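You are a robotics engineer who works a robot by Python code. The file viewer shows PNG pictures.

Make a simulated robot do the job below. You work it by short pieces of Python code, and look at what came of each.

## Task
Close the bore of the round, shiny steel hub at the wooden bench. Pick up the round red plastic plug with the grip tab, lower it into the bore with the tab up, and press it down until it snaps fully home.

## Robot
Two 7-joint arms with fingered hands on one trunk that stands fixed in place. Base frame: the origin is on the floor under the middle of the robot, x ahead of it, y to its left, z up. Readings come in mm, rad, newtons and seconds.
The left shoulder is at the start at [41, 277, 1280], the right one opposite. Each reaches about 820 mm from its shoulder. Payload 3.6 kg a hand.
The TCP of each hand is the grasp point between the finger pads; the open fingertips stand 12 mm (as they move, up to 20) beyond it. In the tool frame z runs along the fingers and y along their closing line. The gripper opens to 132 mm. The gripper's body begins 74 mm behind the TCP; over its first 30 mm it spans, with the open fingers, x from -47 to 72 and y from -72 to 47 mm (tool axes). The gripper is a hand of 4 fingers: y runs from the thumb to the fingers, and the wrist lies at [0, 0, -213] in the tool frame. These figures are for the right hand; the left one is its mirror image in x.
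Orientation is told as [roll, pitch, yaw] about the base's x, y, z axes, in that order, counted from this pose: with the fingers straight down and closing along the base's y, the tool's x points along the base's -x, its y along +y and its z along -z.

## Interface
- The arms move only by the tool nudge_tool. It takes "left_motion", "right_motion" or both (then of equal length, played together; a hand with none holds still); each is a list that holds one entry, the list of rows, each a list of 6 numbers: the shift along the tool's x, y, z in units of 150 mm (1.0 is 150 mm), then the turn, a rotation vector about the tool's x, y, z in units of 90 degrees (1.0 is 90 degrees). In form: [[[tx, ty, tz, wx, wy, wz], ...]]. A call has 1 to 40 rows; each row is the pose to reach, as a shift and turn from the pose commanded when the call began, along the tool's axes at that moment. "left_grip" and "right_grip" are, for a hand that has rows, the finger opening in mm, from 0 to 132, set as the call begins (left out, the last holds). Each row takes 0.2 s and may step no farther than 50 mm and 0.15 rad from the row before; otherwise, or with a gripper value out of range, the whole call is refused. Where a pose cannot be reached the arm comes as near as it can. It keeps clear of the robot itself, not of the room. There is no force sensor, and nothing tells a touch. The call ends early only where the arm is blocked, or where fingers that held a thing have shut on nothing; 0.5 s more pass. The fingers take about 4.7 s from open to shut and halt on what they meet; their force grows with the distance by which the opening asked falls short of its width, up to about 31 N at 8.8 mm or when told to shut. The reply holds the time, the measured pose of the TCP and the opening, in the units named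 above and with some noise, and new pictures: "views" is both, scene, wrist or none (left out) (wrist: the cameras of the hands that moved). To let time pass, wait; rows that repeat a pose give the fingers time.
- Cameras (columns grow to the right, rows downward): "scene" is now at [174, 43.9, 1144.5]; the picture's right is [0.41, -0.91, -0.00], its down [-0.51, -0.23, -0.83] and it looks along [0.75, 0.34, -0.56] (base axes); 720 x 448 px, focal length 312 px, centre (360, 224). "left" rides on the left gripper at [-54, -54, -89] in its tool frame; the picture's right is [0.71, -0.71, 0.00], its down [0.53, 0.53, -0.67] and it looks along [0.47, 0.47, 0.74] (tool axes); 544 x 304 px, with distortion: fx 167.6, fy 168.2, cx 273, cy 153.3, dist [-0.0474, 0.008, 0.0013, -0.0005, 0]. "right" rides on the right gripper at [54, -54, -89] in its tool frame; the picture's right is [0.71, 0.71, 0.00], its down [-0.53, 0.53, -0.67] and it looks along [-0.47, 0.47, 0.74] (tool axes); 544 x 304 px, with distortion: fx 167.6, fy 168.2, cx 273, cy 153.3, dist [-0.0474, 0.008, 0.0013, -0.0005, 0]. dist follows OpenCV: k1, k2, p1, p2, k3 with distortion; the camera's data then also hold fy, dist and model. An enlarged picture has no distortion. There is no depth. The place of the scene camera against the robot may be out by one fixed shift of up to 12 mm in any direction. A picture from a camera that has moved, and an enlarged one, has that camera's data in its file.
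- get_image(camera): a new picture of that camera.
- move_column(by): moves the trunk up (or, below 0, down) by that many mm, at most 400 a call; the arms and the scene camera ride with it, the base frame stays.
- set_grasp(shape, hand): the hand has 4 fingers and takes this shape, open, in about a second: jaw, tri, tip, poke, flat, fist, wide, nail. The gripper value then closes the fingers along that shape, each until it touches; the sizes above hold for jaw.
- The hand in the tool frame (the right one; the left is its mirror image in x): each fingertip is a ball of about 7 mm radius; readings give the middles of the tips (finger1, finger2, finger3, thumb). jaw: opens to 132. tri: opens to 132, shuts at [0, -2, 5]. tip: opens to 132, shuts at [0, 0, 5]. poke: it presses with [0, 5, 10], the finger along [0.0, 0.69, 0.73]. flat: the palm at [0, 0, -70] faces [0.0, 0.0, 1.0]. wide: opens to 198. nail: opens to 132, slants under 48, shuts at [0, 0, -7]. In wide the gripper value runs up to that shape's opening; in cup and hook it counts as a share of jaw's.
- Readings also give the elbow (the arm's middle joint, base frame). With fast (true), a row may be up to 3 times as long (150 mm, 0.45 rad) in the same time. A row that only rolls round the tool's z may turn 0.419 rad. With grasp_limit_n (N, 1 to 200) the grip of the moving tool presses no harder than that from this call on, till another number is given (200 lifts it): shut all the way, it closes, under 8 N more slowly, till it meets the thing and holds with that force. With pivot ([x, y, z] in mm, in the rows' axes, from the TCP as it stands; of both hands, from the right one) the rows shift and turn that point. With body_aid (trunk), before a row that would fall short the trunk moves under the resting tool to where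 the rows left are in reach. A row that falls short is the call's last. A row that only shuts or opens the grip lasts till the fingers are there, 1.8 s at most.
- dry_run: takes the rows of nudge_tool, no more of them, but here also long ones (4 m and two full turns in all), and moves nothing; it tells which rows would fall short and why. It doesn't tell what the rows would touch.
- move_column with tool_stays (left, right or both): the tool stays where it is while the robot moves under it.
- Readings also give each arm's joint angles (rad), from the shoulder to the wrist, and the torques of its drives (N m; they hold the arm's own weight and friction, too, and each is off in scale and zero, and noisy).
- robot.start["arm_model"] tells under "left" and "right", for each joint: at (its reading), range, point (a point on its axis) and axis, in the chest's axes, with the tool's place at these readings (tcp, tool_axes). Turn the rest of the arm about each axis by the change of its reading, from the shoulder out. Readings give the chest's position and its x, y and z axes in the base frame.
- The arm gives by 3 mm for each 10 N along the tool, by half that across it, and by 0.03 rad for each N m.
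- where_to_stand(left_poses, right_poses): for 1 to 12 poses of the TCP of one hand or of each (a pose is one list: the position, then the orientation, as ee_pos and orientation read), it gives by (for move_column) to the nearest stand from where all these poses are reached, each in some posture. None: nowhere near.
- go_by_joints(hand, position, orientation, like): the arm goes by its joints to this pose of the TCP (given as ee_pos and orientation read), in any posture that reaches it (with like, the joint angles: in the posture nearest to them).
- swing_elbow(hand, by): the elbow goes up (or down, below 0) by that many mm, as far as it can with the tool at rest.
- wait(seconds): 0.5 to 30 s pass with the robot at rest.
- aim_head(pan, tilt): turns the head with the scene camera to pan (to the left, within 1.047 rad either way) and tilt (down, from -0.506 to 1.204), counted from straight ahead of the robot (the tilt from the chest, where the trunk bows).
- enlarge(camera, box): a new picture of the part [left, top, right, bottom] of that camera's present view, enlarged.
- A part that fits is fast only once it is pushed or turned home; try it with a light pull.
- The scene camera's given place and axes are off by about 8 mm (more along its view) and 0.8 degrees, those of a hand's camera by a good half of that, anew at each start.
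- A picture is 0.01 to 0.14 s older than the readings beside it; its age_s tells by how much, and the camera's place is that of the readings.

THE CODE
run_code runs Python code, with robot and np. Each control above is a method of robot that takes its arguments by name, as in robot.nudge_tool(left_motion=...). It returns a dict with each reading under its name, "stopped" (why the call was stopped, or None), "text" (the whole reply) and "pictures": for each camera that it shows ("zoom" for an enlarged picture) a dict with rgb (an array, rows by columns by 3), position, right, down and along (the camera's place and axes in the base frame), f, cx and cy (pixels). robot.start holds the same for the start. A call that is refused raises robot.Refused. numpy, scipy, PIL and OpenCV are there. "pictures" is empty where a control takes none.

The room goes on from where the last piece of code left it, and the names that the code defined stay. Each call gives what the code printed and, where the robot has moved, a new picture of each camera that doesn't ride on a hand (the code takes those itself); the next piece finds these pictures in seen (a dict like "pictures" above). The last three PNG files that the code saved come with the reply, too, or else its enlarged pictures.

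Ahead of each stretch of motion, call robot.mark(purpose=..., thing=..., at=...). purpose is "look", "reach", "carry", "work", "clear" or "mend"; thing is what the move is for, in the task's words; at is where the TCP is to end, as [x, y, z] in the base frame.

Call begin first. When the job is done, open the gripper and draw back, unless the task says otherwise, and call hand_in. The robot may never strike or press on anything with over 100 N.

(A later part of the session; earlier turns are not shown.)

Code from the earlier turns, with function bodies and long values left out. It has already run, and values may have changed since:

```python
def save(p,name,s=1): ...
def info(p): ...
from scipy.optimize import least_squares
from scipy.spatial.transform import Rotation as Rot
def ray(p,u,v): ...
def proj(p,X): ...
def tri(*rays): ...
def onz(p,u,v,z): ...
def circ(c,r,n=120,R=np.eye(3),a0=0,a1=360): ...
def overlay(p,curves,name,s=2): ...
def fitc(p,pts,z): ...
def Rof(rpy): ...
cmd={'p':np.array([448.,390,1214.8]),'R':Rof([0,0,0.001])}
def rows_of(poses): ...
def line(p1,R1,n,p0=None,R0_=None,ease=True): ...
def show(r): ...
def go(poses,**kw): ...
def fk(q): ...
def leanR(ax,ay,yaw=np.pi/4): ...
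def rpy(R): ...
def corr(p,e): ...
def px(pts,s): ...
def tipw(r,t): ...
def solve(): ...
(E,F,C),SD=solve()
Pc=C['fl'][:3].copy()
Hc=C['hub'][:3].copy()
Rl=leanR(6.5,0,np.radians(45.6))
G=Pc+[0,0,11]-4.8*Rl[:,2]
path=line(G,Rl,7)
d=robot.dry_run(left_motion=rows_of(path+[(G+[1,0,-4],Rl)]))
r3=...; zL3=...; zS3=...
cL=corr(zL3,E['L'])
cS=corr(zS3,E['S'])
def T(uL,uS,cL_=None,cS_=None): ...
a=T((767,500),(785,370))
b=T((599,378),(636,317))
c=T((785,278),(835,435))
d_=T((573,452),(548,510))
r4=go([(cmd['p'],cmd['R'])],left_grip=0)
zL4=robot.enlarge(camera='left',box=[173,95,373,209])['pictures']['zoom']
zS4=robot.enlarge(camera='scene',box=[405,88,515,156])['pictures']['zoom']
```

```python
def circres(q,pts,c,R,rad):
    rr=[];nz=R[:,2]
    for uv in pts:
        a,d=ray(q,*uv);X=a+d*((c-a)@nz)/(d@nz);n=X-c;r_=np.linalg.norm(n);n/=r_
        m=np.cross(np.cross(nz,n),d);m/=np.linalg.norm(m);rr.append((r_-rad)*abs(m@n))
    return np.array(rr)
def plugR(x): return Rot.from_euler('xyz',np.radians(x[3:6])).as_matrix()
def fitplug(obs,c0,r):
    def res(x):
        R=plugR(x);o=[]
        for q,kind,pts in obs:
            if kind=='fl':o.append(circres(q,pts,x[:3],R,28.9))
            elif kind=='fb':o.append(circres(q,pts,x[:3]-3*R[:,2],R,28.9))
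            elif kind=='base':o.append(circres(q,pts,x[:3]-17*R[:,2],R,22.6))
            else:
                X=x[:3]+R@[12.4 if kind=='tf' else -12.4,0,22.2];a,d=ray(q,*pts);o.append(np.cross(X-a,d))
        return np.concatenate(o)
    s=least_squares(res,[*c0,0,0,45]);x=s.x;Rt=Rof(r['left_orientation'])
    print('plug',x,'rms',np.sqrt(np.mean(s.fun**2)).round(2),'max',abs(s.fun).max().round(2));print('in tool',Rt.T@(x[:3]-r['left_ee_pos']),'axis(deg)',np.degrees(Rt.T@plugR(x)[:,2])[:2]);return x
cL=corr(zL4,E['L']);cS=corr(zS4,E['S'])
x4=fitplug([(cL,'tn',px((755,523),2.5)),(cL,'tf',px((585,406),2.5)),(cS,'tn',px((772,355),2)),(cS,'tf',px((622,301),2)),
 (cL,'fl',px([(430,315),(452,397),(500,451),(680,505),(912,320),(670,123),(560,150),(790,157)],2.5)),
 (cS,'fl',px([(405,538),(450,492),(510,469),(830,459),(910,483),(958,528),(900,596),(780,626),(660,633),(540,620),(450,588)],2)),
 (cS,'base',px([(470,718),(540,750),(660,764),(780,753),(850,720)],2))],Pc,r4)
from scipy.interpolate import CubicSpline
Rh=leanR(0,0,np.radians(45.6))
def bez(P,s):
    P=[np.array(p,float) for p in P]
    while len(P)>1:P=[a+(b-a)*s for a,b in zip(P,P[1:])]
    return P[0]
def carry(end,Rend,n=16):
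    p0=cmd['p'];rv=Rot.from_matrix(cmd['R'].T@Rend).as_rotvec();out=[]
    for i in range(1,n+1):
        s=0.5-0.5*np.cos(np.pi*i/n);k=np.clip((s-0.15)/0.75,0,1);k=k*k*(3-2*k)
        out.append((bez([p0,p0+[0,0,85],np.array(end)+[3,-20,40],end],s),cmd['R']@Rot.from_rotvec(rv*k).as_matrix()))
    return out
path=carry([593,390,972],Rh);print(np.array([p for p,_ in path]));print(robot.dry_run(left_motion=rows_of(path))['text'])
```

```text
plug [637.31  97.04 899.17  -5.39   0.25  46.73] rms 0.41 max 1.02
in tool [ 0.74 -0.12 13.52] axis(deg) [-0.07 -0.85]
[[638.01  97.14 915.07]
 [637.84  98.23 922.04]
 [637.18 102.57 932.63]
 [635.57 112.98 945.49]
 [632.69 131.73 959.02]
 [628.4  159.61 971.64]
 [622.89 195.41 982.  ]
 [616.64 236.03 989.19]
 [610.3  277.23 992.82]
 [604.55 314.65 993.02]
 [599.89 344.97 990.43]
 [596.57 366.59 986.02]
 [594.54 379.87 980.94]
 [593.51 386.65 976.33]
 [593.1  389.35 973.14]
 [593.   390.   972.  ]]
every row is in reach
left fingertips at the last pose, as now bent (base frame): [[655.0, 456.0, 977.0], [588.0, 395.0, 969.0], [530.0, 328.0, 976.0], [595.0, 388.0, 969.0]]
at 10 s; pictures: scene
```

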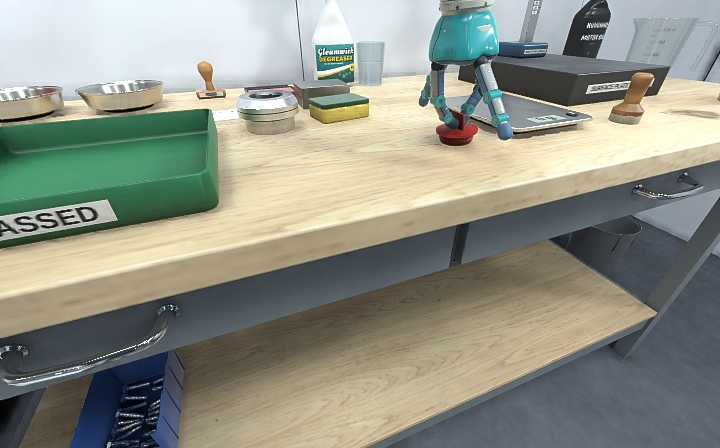

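```python
robot.mark(purpose='carry',thing='red plastic plug',at=[593.5,390.5,955])
Rh=leanR(0.5,0,np.radians(45.6))
r5=go(carry([593.5,390.5,976],Rh))
zL5=robot.enlarge(camera='left',box=[153,60,393,196])['pictures']['zoom']; save(zL5,'zL5.png',2.5)
zS5=robot.enlarge(camera='scene',box=[207,52,322,124])['pictures']['zoom']; save(zS5,'zS5.png',2)
```

```text
cmd [593.5 390.5 976. ]
stopped None
time_s 14.4
left_ee_pos [592.2, 393.8, 977.9]
left_orientation [-0.005, -0.003, 0.792]
left_gripper_width 1.2
left_fingertips [[-76.0, 0.8, 4.0], [-0.5, 5.1, 4.0], [76.0, 0.1, 3.0], [0.3, -4.6, 3.7]]
left_joint angles [1.381, 0.958, -1.187, 0.981, -1.562, 1.588, -0.476]
left_joint torques [13.84, 7.25, 3.08, -0.22, 0.03, 0.07, 0.24]
left_elbow [306.3, 454.5, 1187.7]
chest position [6.5, -0.9, 1163.0]
at 14 s; pictures: scene, zL5.png, zS5.png
```

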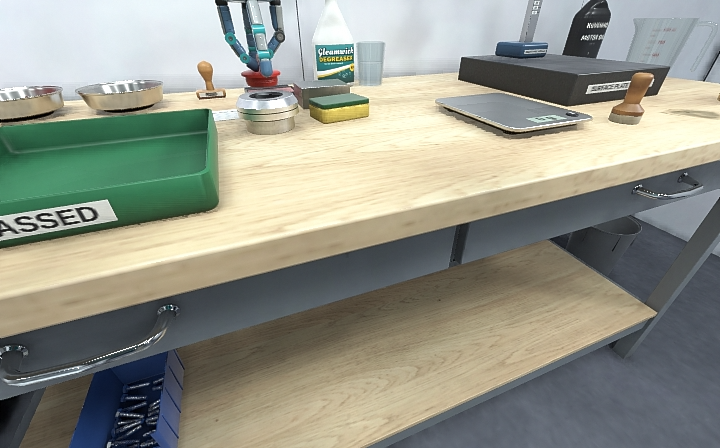

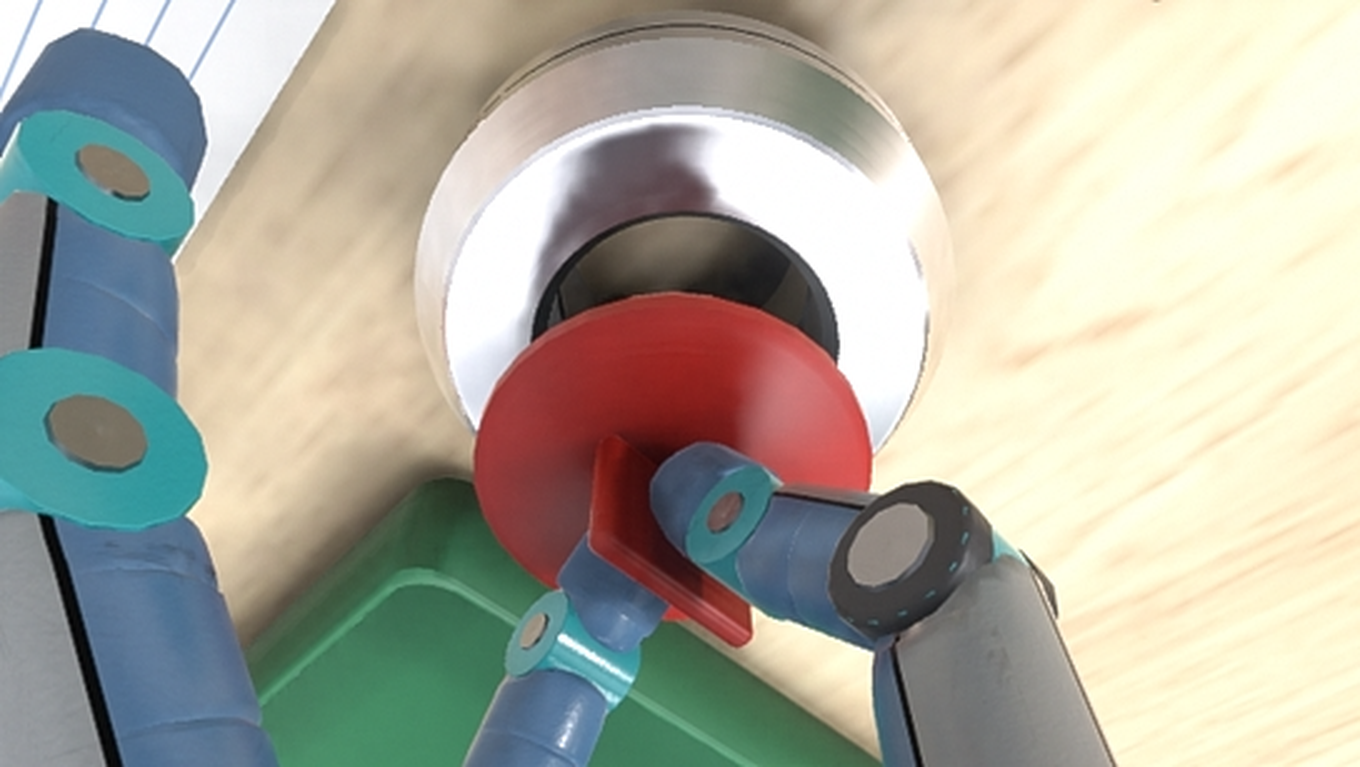

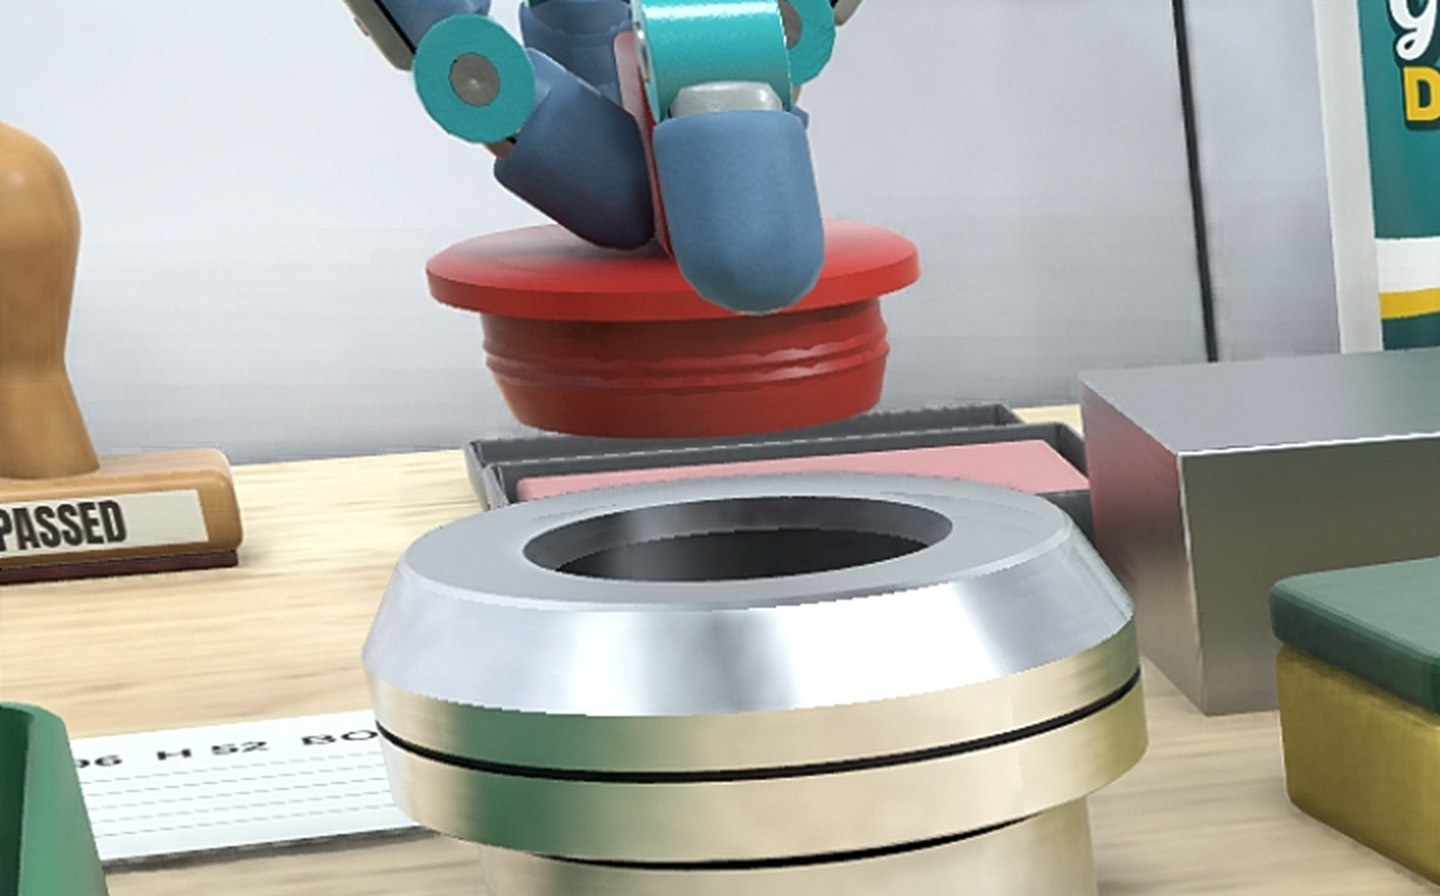

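```python
cL=corr(zL5,E['L']);cS=corr(zS5,E['S'])
x5=fitplug([(cL,'tn',px((740,636),2.5)),(cL,'tf',px((601,539),2.5)),
 (cL,'fl',px([(474,460),(492,530),(535,574),(678,620),(873,470),(670,306),(580,328),(780,338)],2.5)),
 (cS,'fl',px([(426,267),(470,241),(550,225),(840,221),(895,231),(918,248),(880,268),(830,281),(670,298),(560,297),(470,286)],2)),
 (cS,'fb',px([(432,296),(480,312),(570,321),(670,321),(830,305),(890,290),(921,274)],2)),
 (cS,'base',px([(518,420),(570,434),(660,438),(760,433),(840,418),(877,402)],2))],[592,394,964],r5)
def fithub(obs,c0):
    def res(x): return np.concatenate([circres(q,pts,x[:3],np.eye(3),x[3]) for q,pts in obs])
    s=least_squares(res,[*c0,26.3]);print('hub',s.x,np.sqrt(np.mean(s.fun**2)).round(2));return s.x
h5=fithub([(cL,px([(532,335),(548,285),(590,239),(640,217),(690,211),(750,222),(800,256),(830,305),(838,350)],2.5)),
 (cS,px([(522,553),(570,524),(680,502),(800,495),(900,504),(953,525),(900,554),(780,575),(660,581),(570,574)],2))],Hc)
Rp=plugR(x5)
print('offset base->hub',h5[:3]-(x5[:3]-17*Rp[:,2]),'flange->hub',h5[:3]-x5[:3])
cv=[circ(x5[:3],28.9,R=Rp),circ(x5[:3]-3*Rp[:,2],28.9,R=Rp),circ(x5[:3]-17*Rp[:,2],22.6,R=Rp),circ(h5[:3],h5[3]),circ(h5[:3],40),circ(h5[:3]-[0,0,18.5],48)]
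overlay(cL,cv,'o1.png',2.5);overlay(cS,cv,'o2.png',2)
```

```text
plug [590.6  391.09 963.46   0.36  -0.93  45.42] rms 0.3 max 0.94
in tool [ 3.1  -0.69 14.43] axis(deg) [ 0.76 -0.65]
hub [592.22 389.31 930.68  26.29] 0.17
offset base->hub [  1.5   -2.06 -15.78] flange->hub [  1.62  -1.78 -32.78]
at 14 s; pictures: o1.png, o2.png
```

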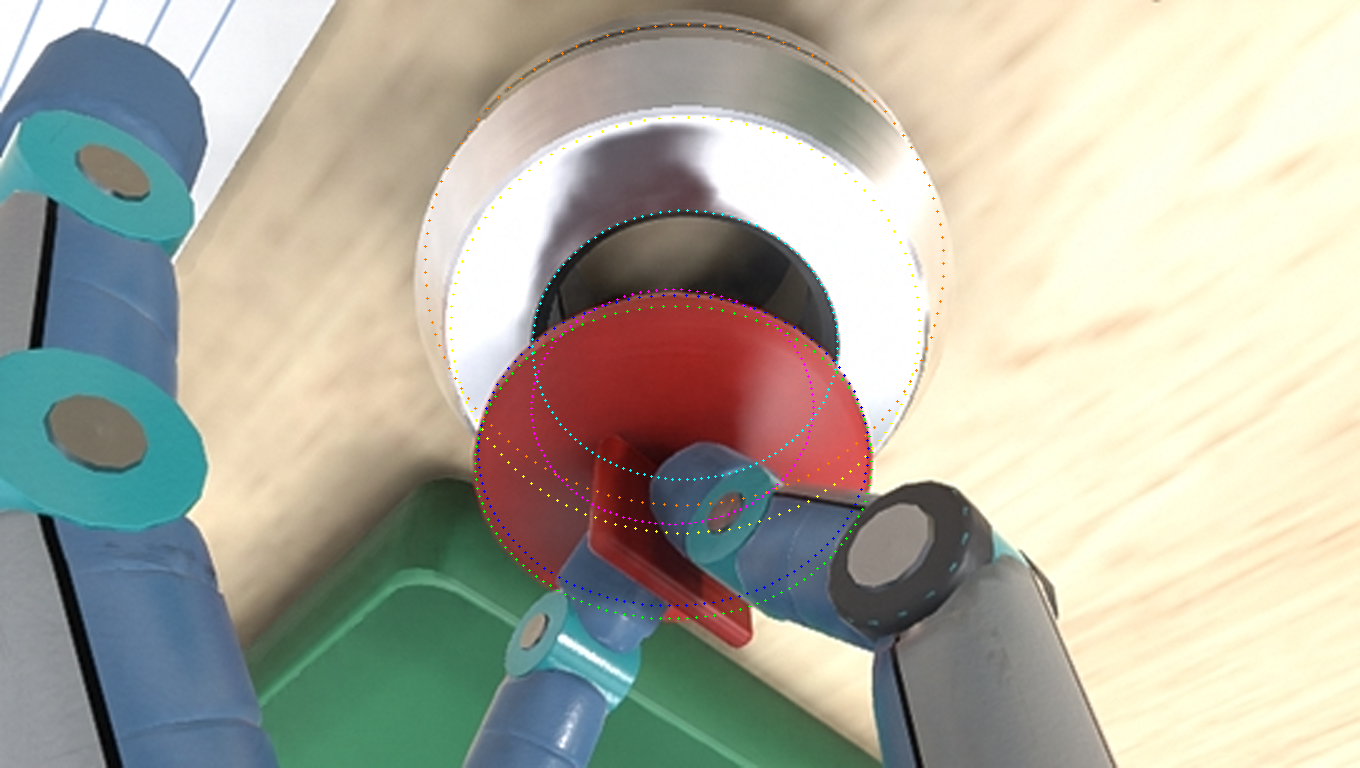

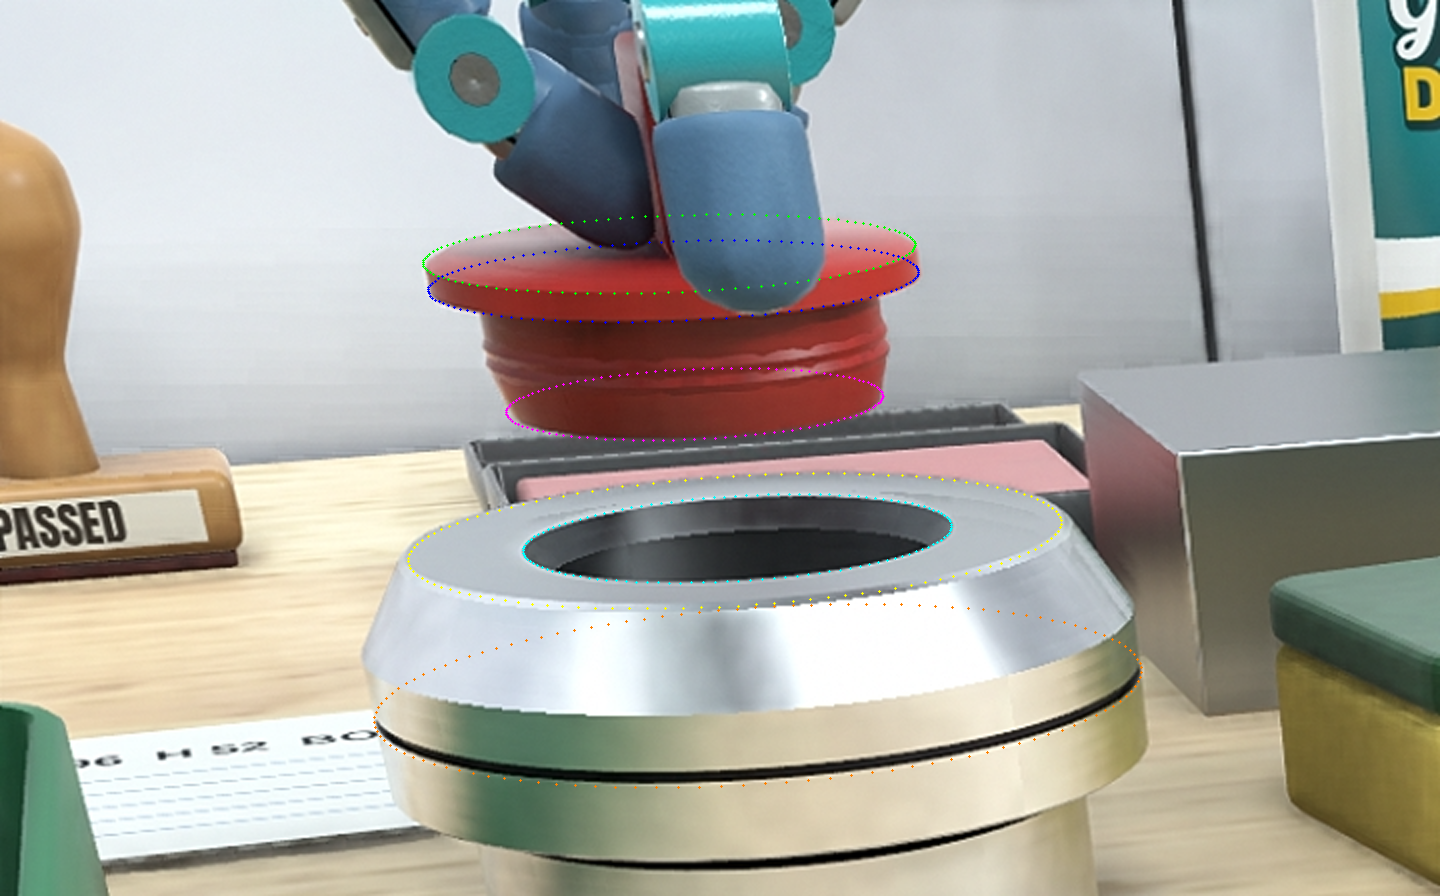

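```python
p0=cmd['p'].copy();R=cmd['R']
robot.mark(purpose='carry',thing='red plastic plug',at=(p0+[1.6,-1.9,-19]).tolist())
r6=go([(p0+d,R) for d in ([0.8,-1,-2],[1.6,-1.9,-6],[1.6,-1.9,-11],[1.6,-1.9,-16],[1.6,-1.9,-19])])
def pics(n):
    a=robot.enlarge(camera='left',box=[153,60,393,196])['pictures']['zoom']; save(a,f'zL{n}.png',2.5)
    b=robot.enlarge(camera='scene',box=[207,52,322,124])['pictures']['zoom']; save(b,f'zS{n}.png',2)
    return a,b
zL6,zS6=pics(6)
```

```text
cmd [595.1 388.6 957. ]
stopped None
time_s 15.8
left_ee_pos [594.0, 390.0, 959.9]
left_orientation [-0.007, -0.003, 0.792]
left_gripper_width 1.4
left_fingertips [[-76.0, 0.8, 4.0], [0.1, 5.6, 3.9], [76.0, 0.1, 3.0], [0.3, -4.6, 3.7]]
left_joint angles [1.358, 0.937, -1.194, 0.967, -1.571, 1.557, -0.478]
left_joint torques [12.05, 6.09, 2.51, -0.03, 0.25, -0.29, 0.23]
left_elbow [309.1, 448.1, 1174.3]
chest position [6.2, 1.5, 1163.8]
at 16 s; pictures: scene, zL6.png, zS6.png
```

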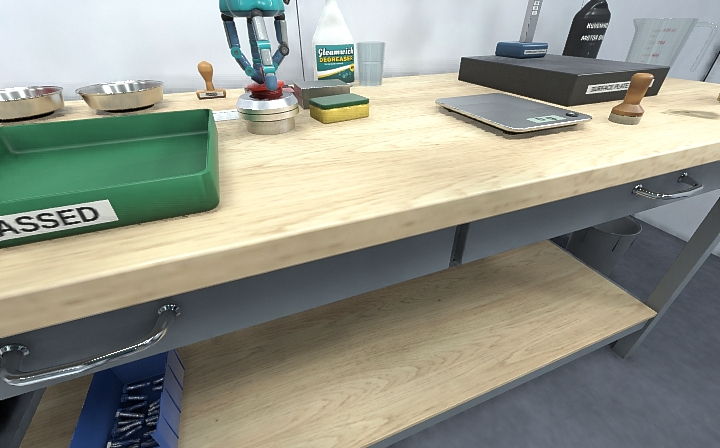

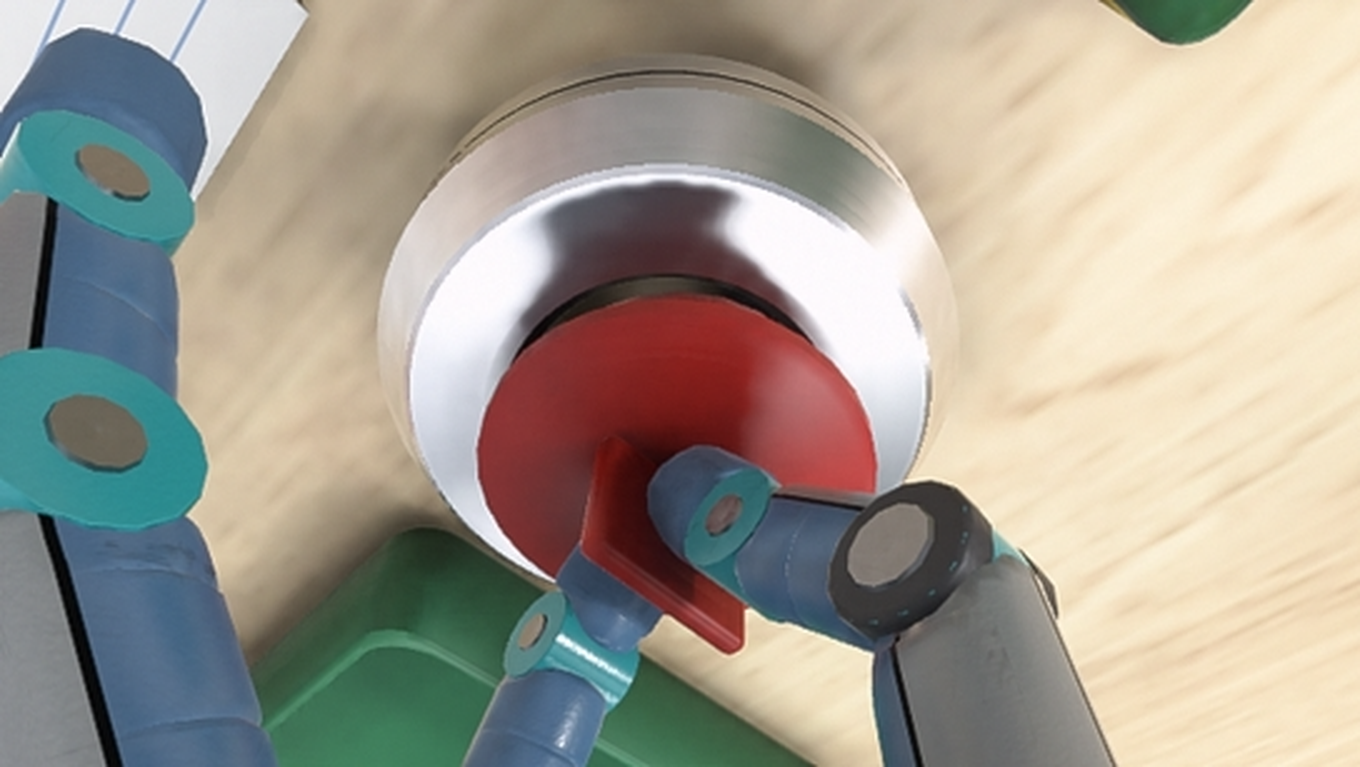

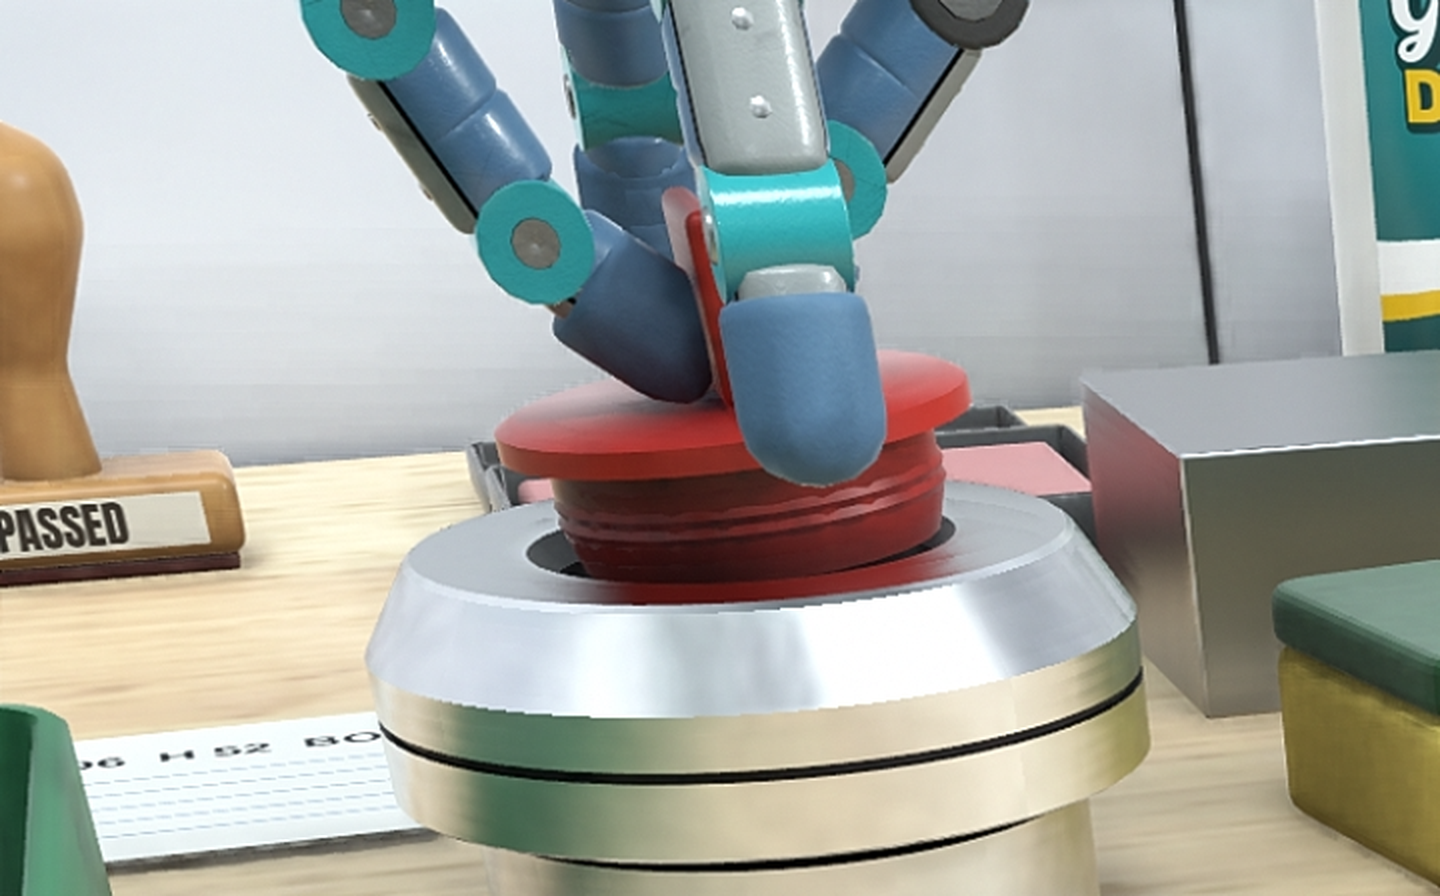

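```python
cL=corr(zL6,E['L']);cS=corr(zS6,E['S'])
x6=fitplug([(cL,'tn',px((732,643),2.5)),(cL,'tf',px((593,543),2.5)),
 (cL,'fl',px([(477,455),(492,515),(535,566),(877,480),(670,309),(580,328),(780,343)],2.5)),
 (cS,'fl',px([(495,433),(540,402),(605,380),(885,350),(940,357),(967,374),(930,400),(888,415),(740,442),(620,452),(530,448)],2)),
 (cS,'fb',px([(502,463),(550,477),(640,480),(750,469),(890,442),(945,420),(972,398)],2))],[592,390,946],r6)
def fithub2(obs,c0):
    def res(x): return np.concatenate([circres(q,pts,x[:3]-[0,0,dz],np.eye(3),rad) for q,pts,rad,dz in obs])
    s=least_squares(res,c0);print('hub',s.x,np.sqrt(np.mean(s.fun**2)).round(2));return s.x
h6=fithub2([(cL,px([(518,354),(560,308),(610,284),(668,275),(730,285),(780,311),(812,345)],2.5),26.3,0),
 (cS,px([(526,554),(555,532),(945,515),(956,527),(904,556),(784,577),(664,583),(574,576)],2),26.3,0)],Hc)
Rp=plugR(x6)
print('axis',Rp[:,2],'offset base->hub',h6[:3]-(x6[:3]-17*Rp[:,2]),'flange->hub',h6[:3]-x6[:3],'pinch->hub',h6-(x6[:3]+9*Rp[:,2]))
cv=[circ(x6[:3],28.9,R=Rp),circ(x6[:3]-3*Rp[:,2],28.9,R=Rp),circ(x6[:3]-17*Rp[:,2],22.6,R=Rp),circ(h6[:3],26.3),circ(h6[:3],40)]
overlay(cL,cv,'o1.png',2.5);overlay(cS,cv,'o2.png',2)
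```

```text
plug [592.62 388.25 946.93  -3.84   0.1   44.92] rms 0.35 max 1.24
in tool [ 2.25 -0.16 12.97] axis(deg) [-0.3   3.44]
hub [591.37 389.08 930.95] 0.32
axis [-0.05  0.05  1.  ] offset base->hub [-2.04  1.66  0.99] flange->hub [ -1.25   0.83 -15.97] pinch->hub [ -0.84   0.39 -24.95]
at 16 s; pictures: o1.png, o2.png
```

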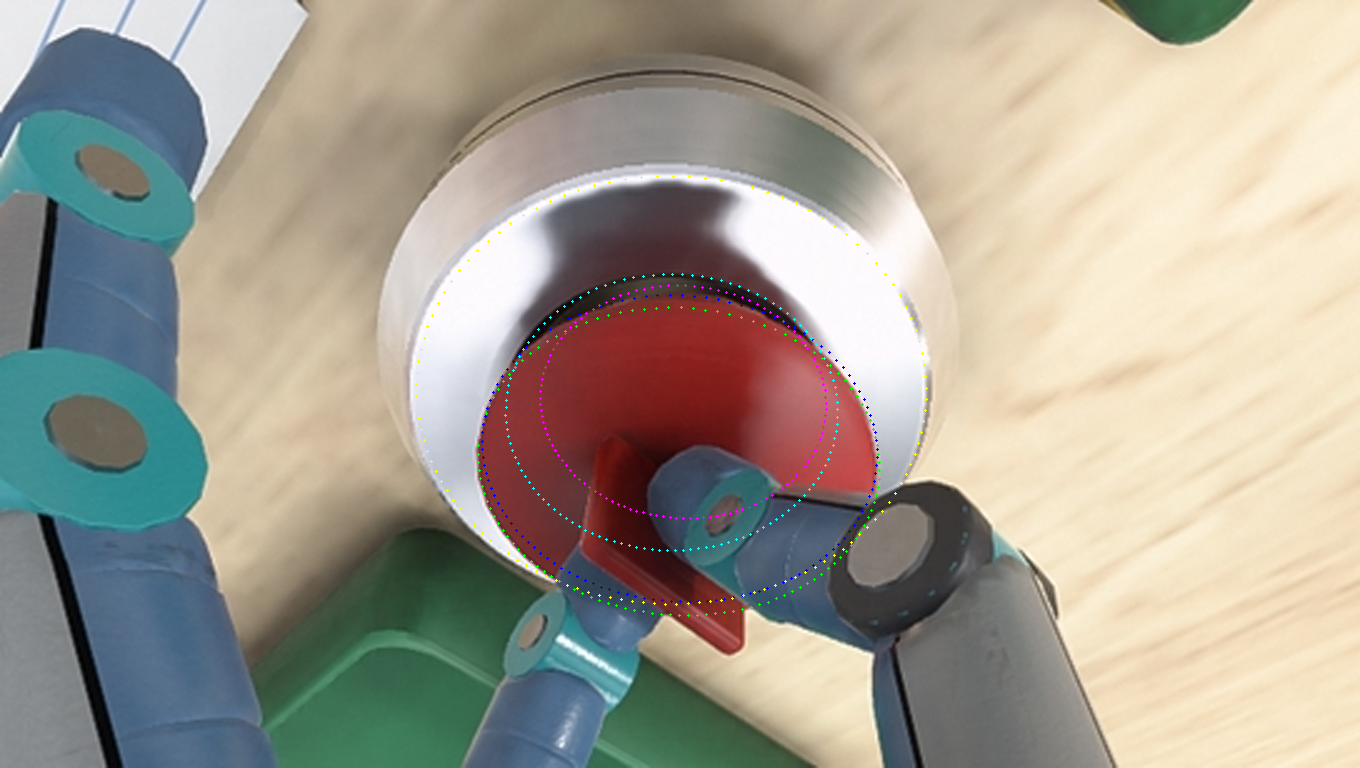

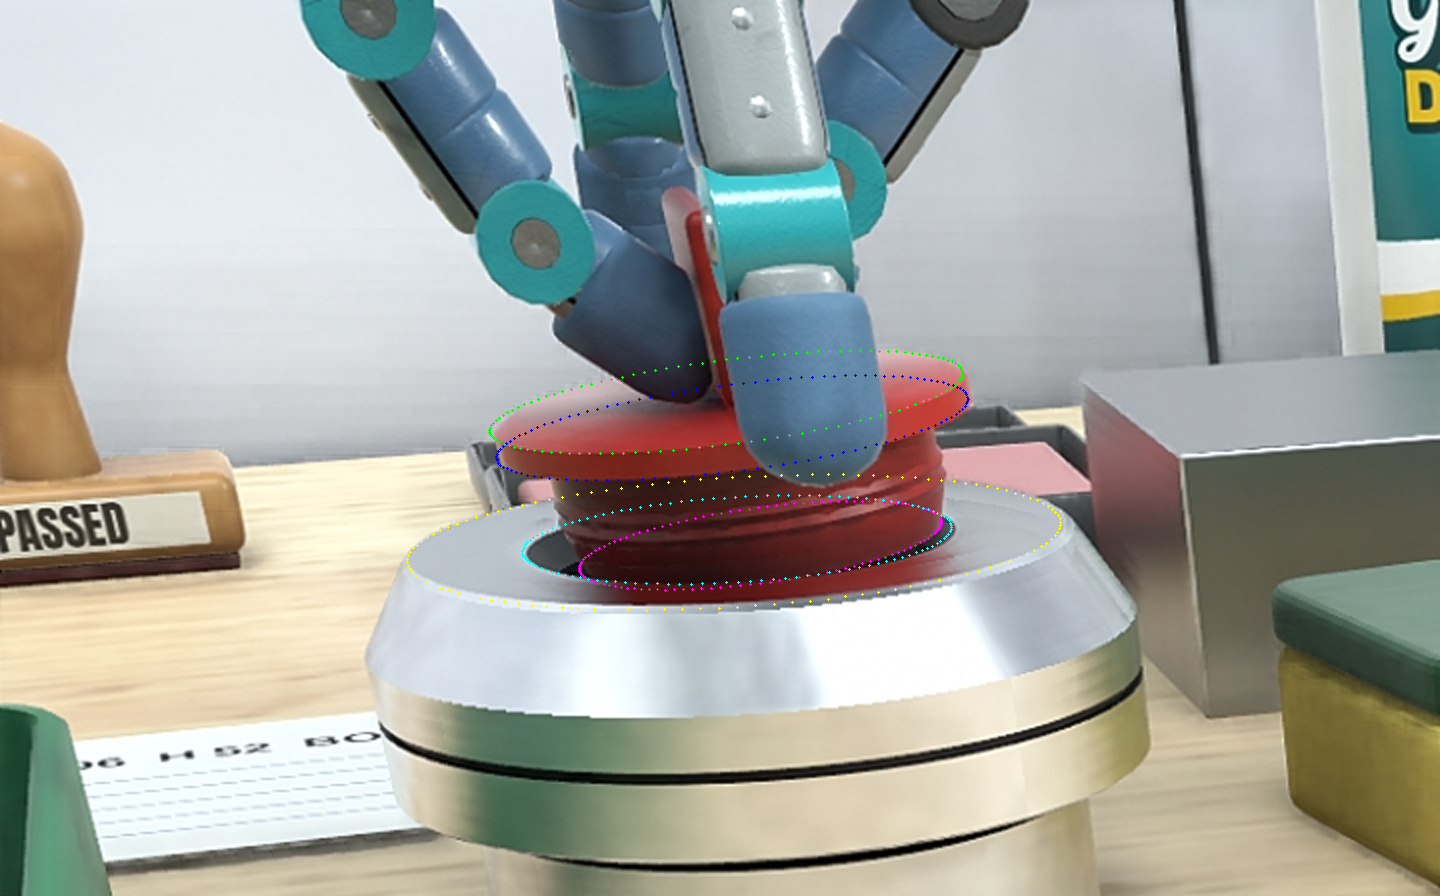

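```python
p0=cmd['p'].copy();R=cmd['R']
robot.mark(purpose='carry',thing='red plastic plug',at=(p0+[-1.5,1.2,0]).tolist())
r7=go([(p0+d,R) for d in ([-0.8,0.6,0.8],[-1.5,1.2,0.8])])
zL7,zS7=pics(7)
```

```text
cmd [593.6 389.8 957.8]
stopped None
time_s 16.4
left_ee_pos [593.6, 390.7, 960.8]
left_orientation [-0.009, -0.001, 0.79]
left_gripper_width 1.4
left_fingertips [[-76.0, 0.8, 4.0], [0.1, 5.6, 3.9], [76.0, 0.1, 3.0], [0.3, -4.6, 3.7]]
left_joint angles [1.356, 0.942, -1.192, 0.974, -1.569, 1.555, -0.478]
left_joint torques [12.39, 8.55, 2.74, -0.41, -0.04, -0.05, 0.24]
left_elbow [306.8, 451.5, 1176.5]
chest position [6.7, 1.3, 1163.7]
at 16 s; pictures: scene, zL7.png, zS7.png
```

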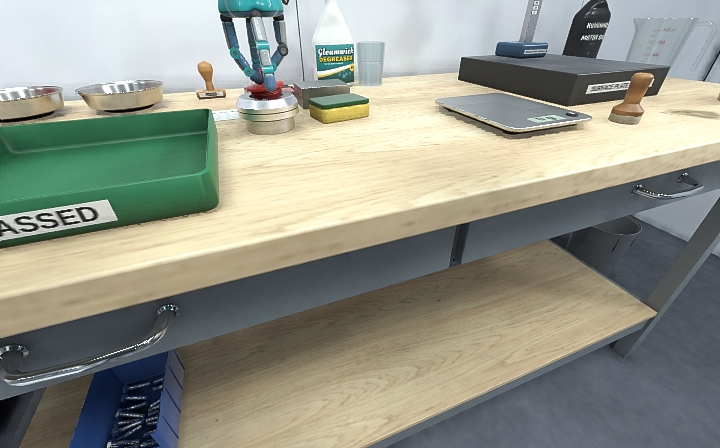

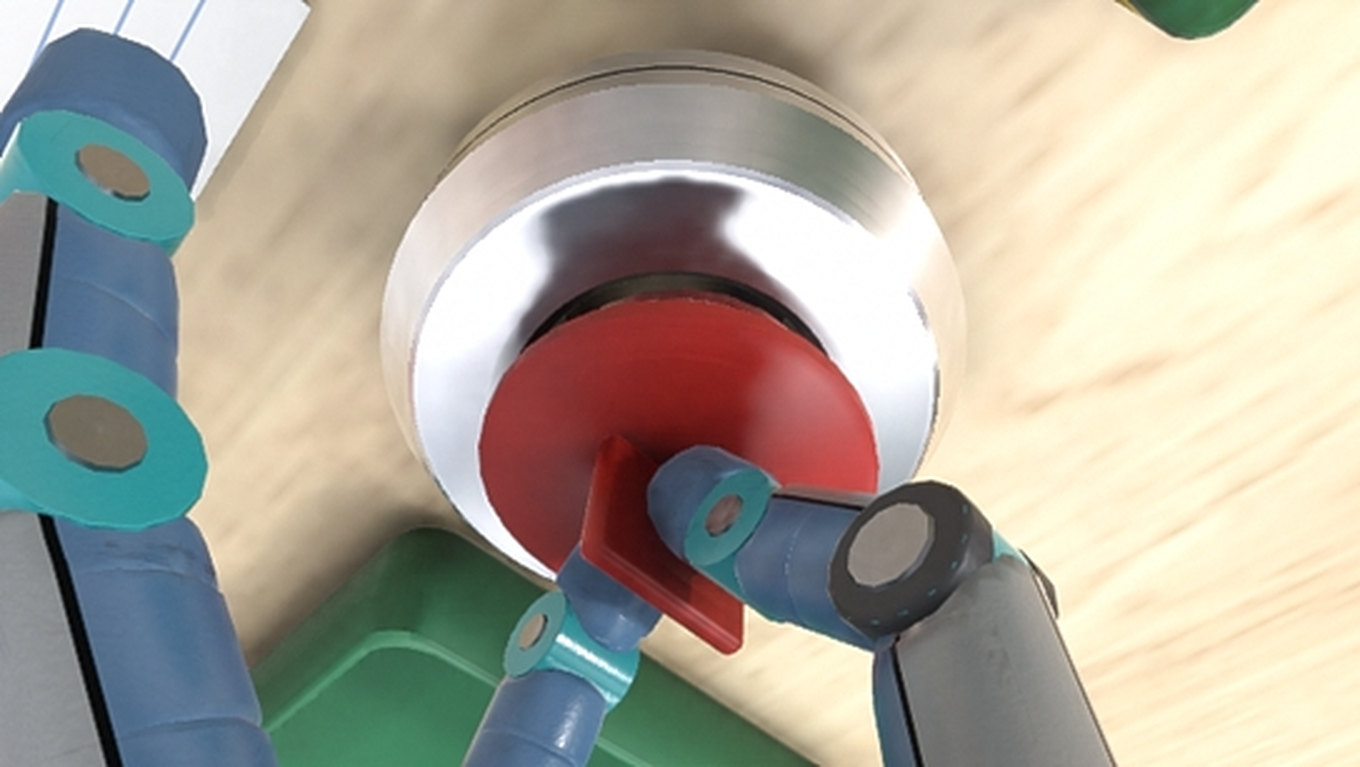

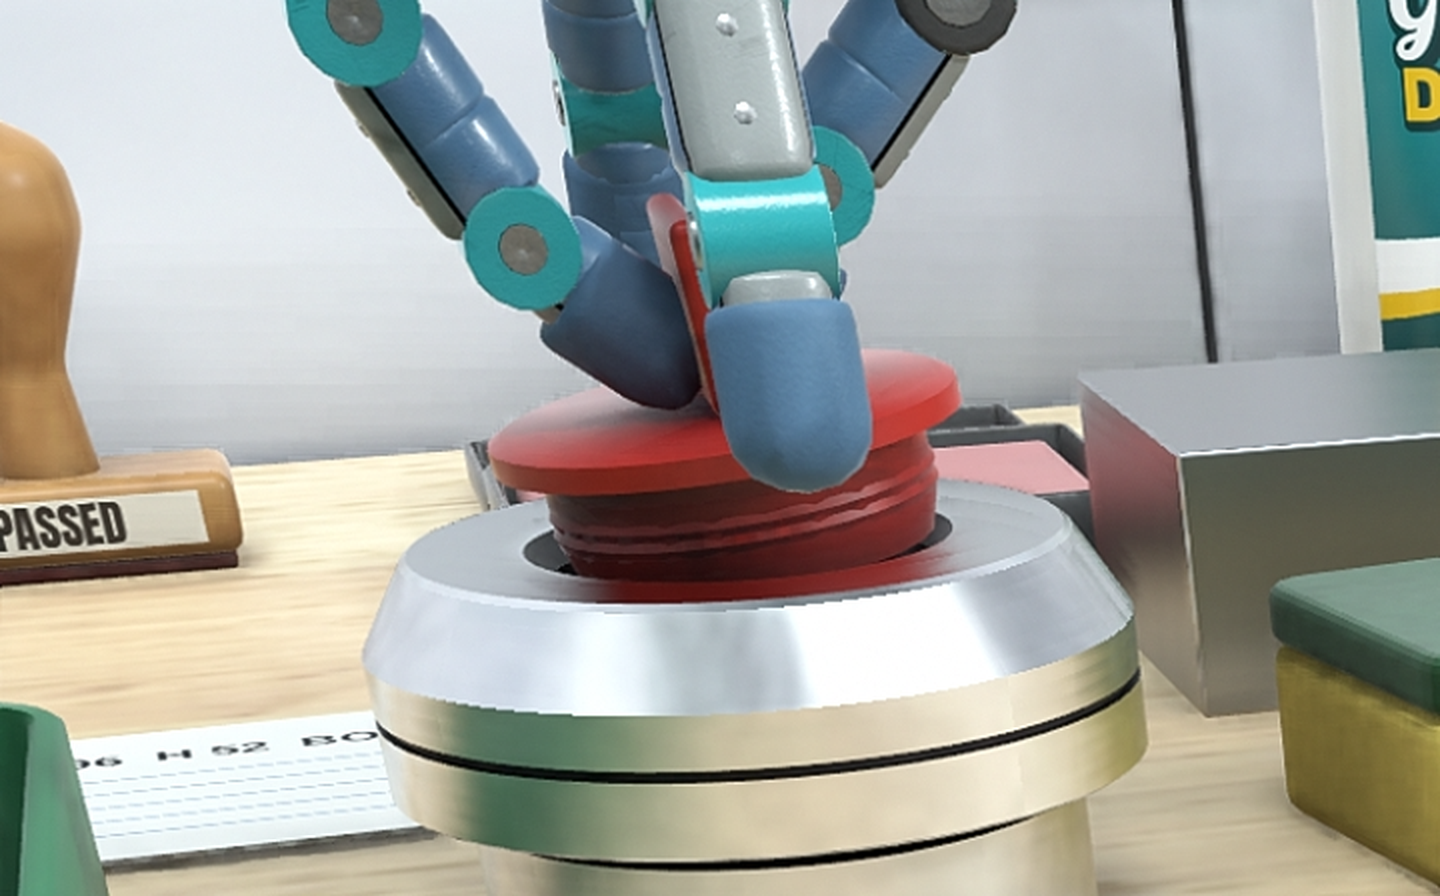

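```python
p0=cmd['p'].copy();R=cmd['R']
robot.mark(purpose='mend',thing='red plastic plug',at=(p0+[0,0,3]).tolist())
r8=go([(p0+d,R) for d in ([0,0,3],)])
zL8,zS8=pics(8)
```

```text
cmd [593.6 389.8 960.8]
stopped None
time_s 16.9
left_ee_pos [592.8, 390.2, 961.9]
left_orientation [-0.007, -0.003, 0.793]
left_gripper_width 1.4
left_fingertips [[-76.0, 0.8, 4.0], [0.1, 5.6, 3.9], [76.0, 0.1, 3.0], [0.3, -4.6, 3.7]]
left_joint angles [1.36, 0.944, -1.192, 0.976, -1.569, 1.56, -0.476]
left_joint torques [14.08, 8.2, 3.01, -0.39, 0.07, 0.19, 0.26]
left_elbow [307.5, 449.2, 1180.3]
chest position [6.5, 0.4, 1162.5]
at 17 s; pictures: scene, zL8.png, zS8.png
```

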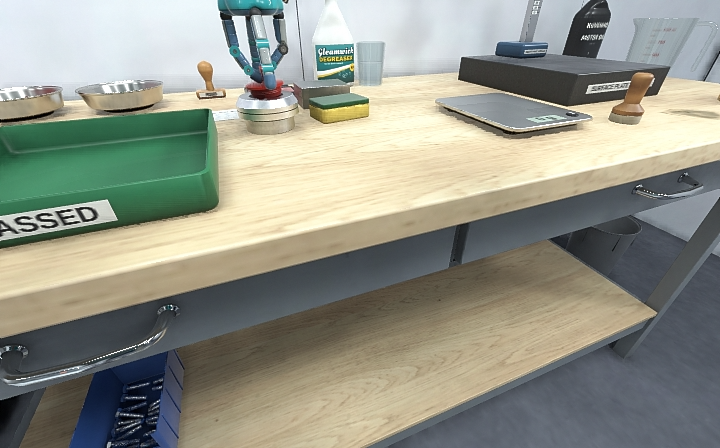

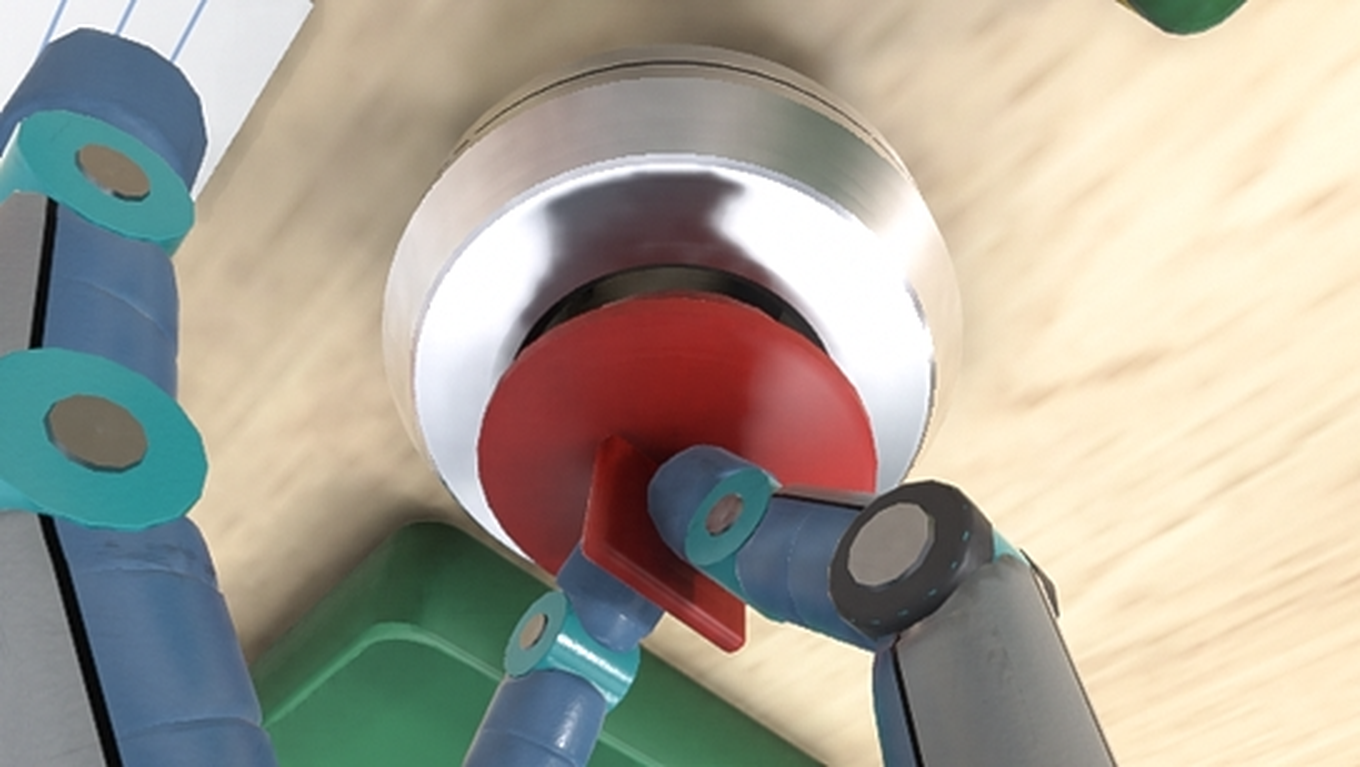

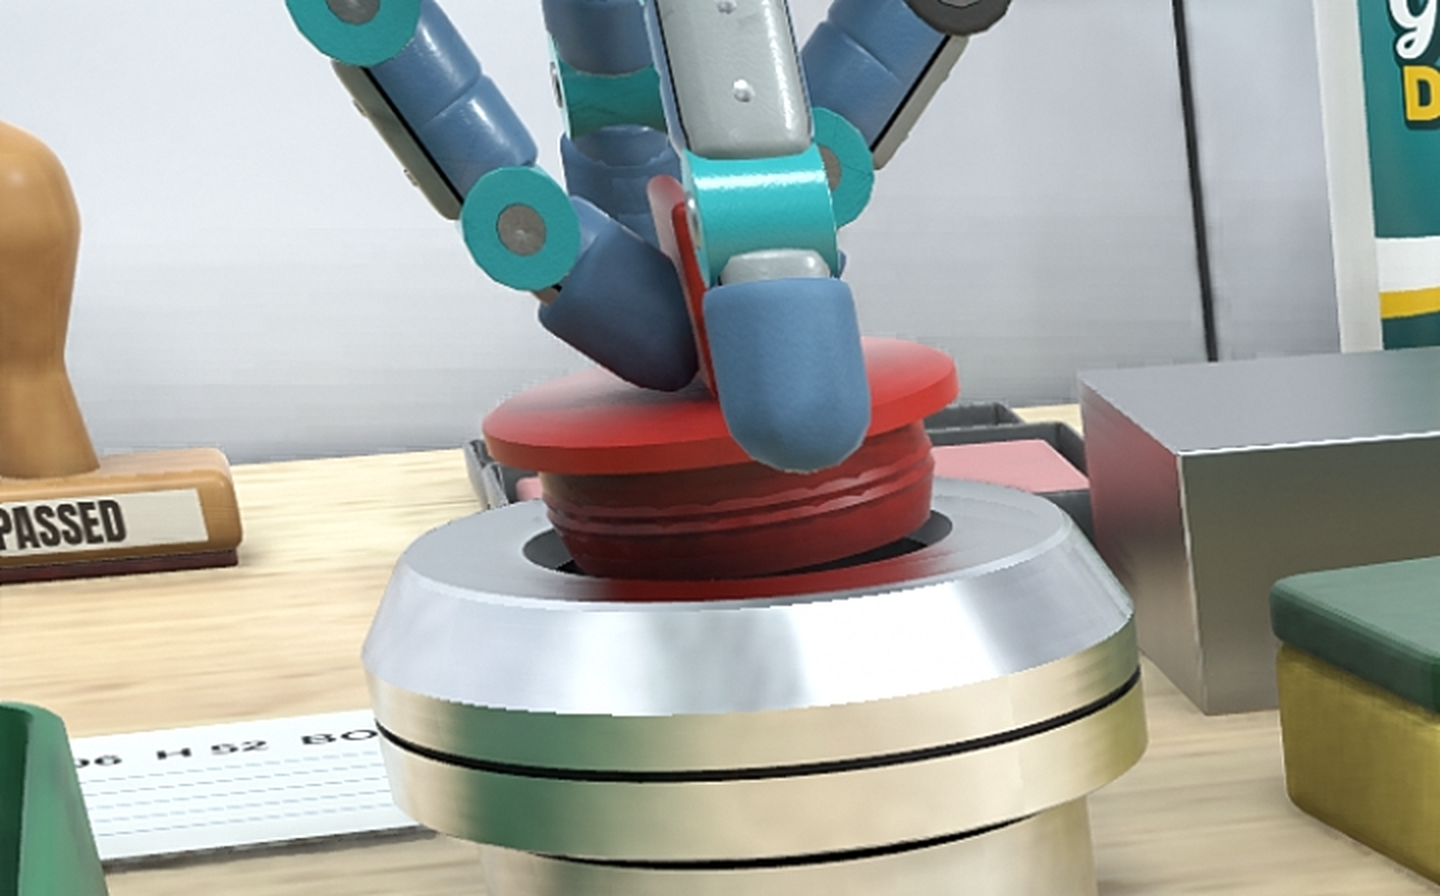

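```python
cL=corr(zL8,E['L']);cS=corr(zS8,E['S'])
x8=fitplug([(cL,'tn',px((734,641),2.5)),(cL,'tf',px((594,543),2.5)),
 (cL,'fl',px([(477,455),(492,515),(535,566),(877,480),(670,308),(580,327),(780,342)],2.5)),
 (cS,'fl',px([(482,425),(530,391),(600,368),(870,337),(925,344),(956,361),(920,387),(872,402),(725,433),(610,444),(520,440)],2)),
 (cS,'fb',px([(489,455),(540,469),(630,473),(745,461),(875,432),(930,410),(960,386)],2)),
 (cS,'base',px([(583,574),(700,578),(800,563),(880,543),(925,520)],2))],[592,390,946],r8)
h8=fithub2([(cL,px([(516,354),(560,300),(610,275),(672,265),(735,276),(785,304),(826,352)],2.5),26.3,0),
 (cS,px([(522,552),(552,529),(940,511),(952,524),(900,553),(780,574),(660,580),(570,573)],2),26.3,0)],Hc)
Rp=plugR(x8)
print('axis',Rp[:,2],'offset base->hub',h8[:3]-(x8[:3]-17*Rp[:,2]),'flange->hub',h8[:3]-x8[:3],'pinch->hub',h8-(x8[:3]+9*Rp[:,2]))
cv=[circ(x8[:3],28.9,R=Rp),circ(x8[:3]-3*Rp[:,2],28.9,R=Rp),circ(x8[:3]-17*Rp[:,2],22.6,R=Rp),circ(h8[:3],26.3),circ(h8[:3],40)]
overlay(cL,cv,'o1.png',2.5);overlay(cS,cv,'o2.png',2)
R8=robot.get_image(camera='right')['pictures']['right'];u,v=proj(corr(R8,E['R']),h8)[0];print(u,v)
zR8=robot.enlarge(camera='right',box=[int(u-40),int(v-23),int(u+40),int(v+23)])['pictures']['zoom'];save(zR8,'zR8.png',2.5)
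```

```text
plug [591.91 389.19 948.    -4.14  -0.29  45.47] rms 0.37 max 1.22
in tool [ 1.38  0.03 13.9 ] axis(deg) [0.12 3.74]
hub [591.55 389.63 931.03] 0.39
axis [-0.06  0.05  1.  ] offset base->hub [-1.3   1.24 -0.01] flange->hub [ -0.36   0.44 -16.97] pinch->hub [  0.14   0.01 -25.94]
325.60536127964843 209.27350910008477
at 17 s; pictures: o1.png, o2.png, zR8.png
```

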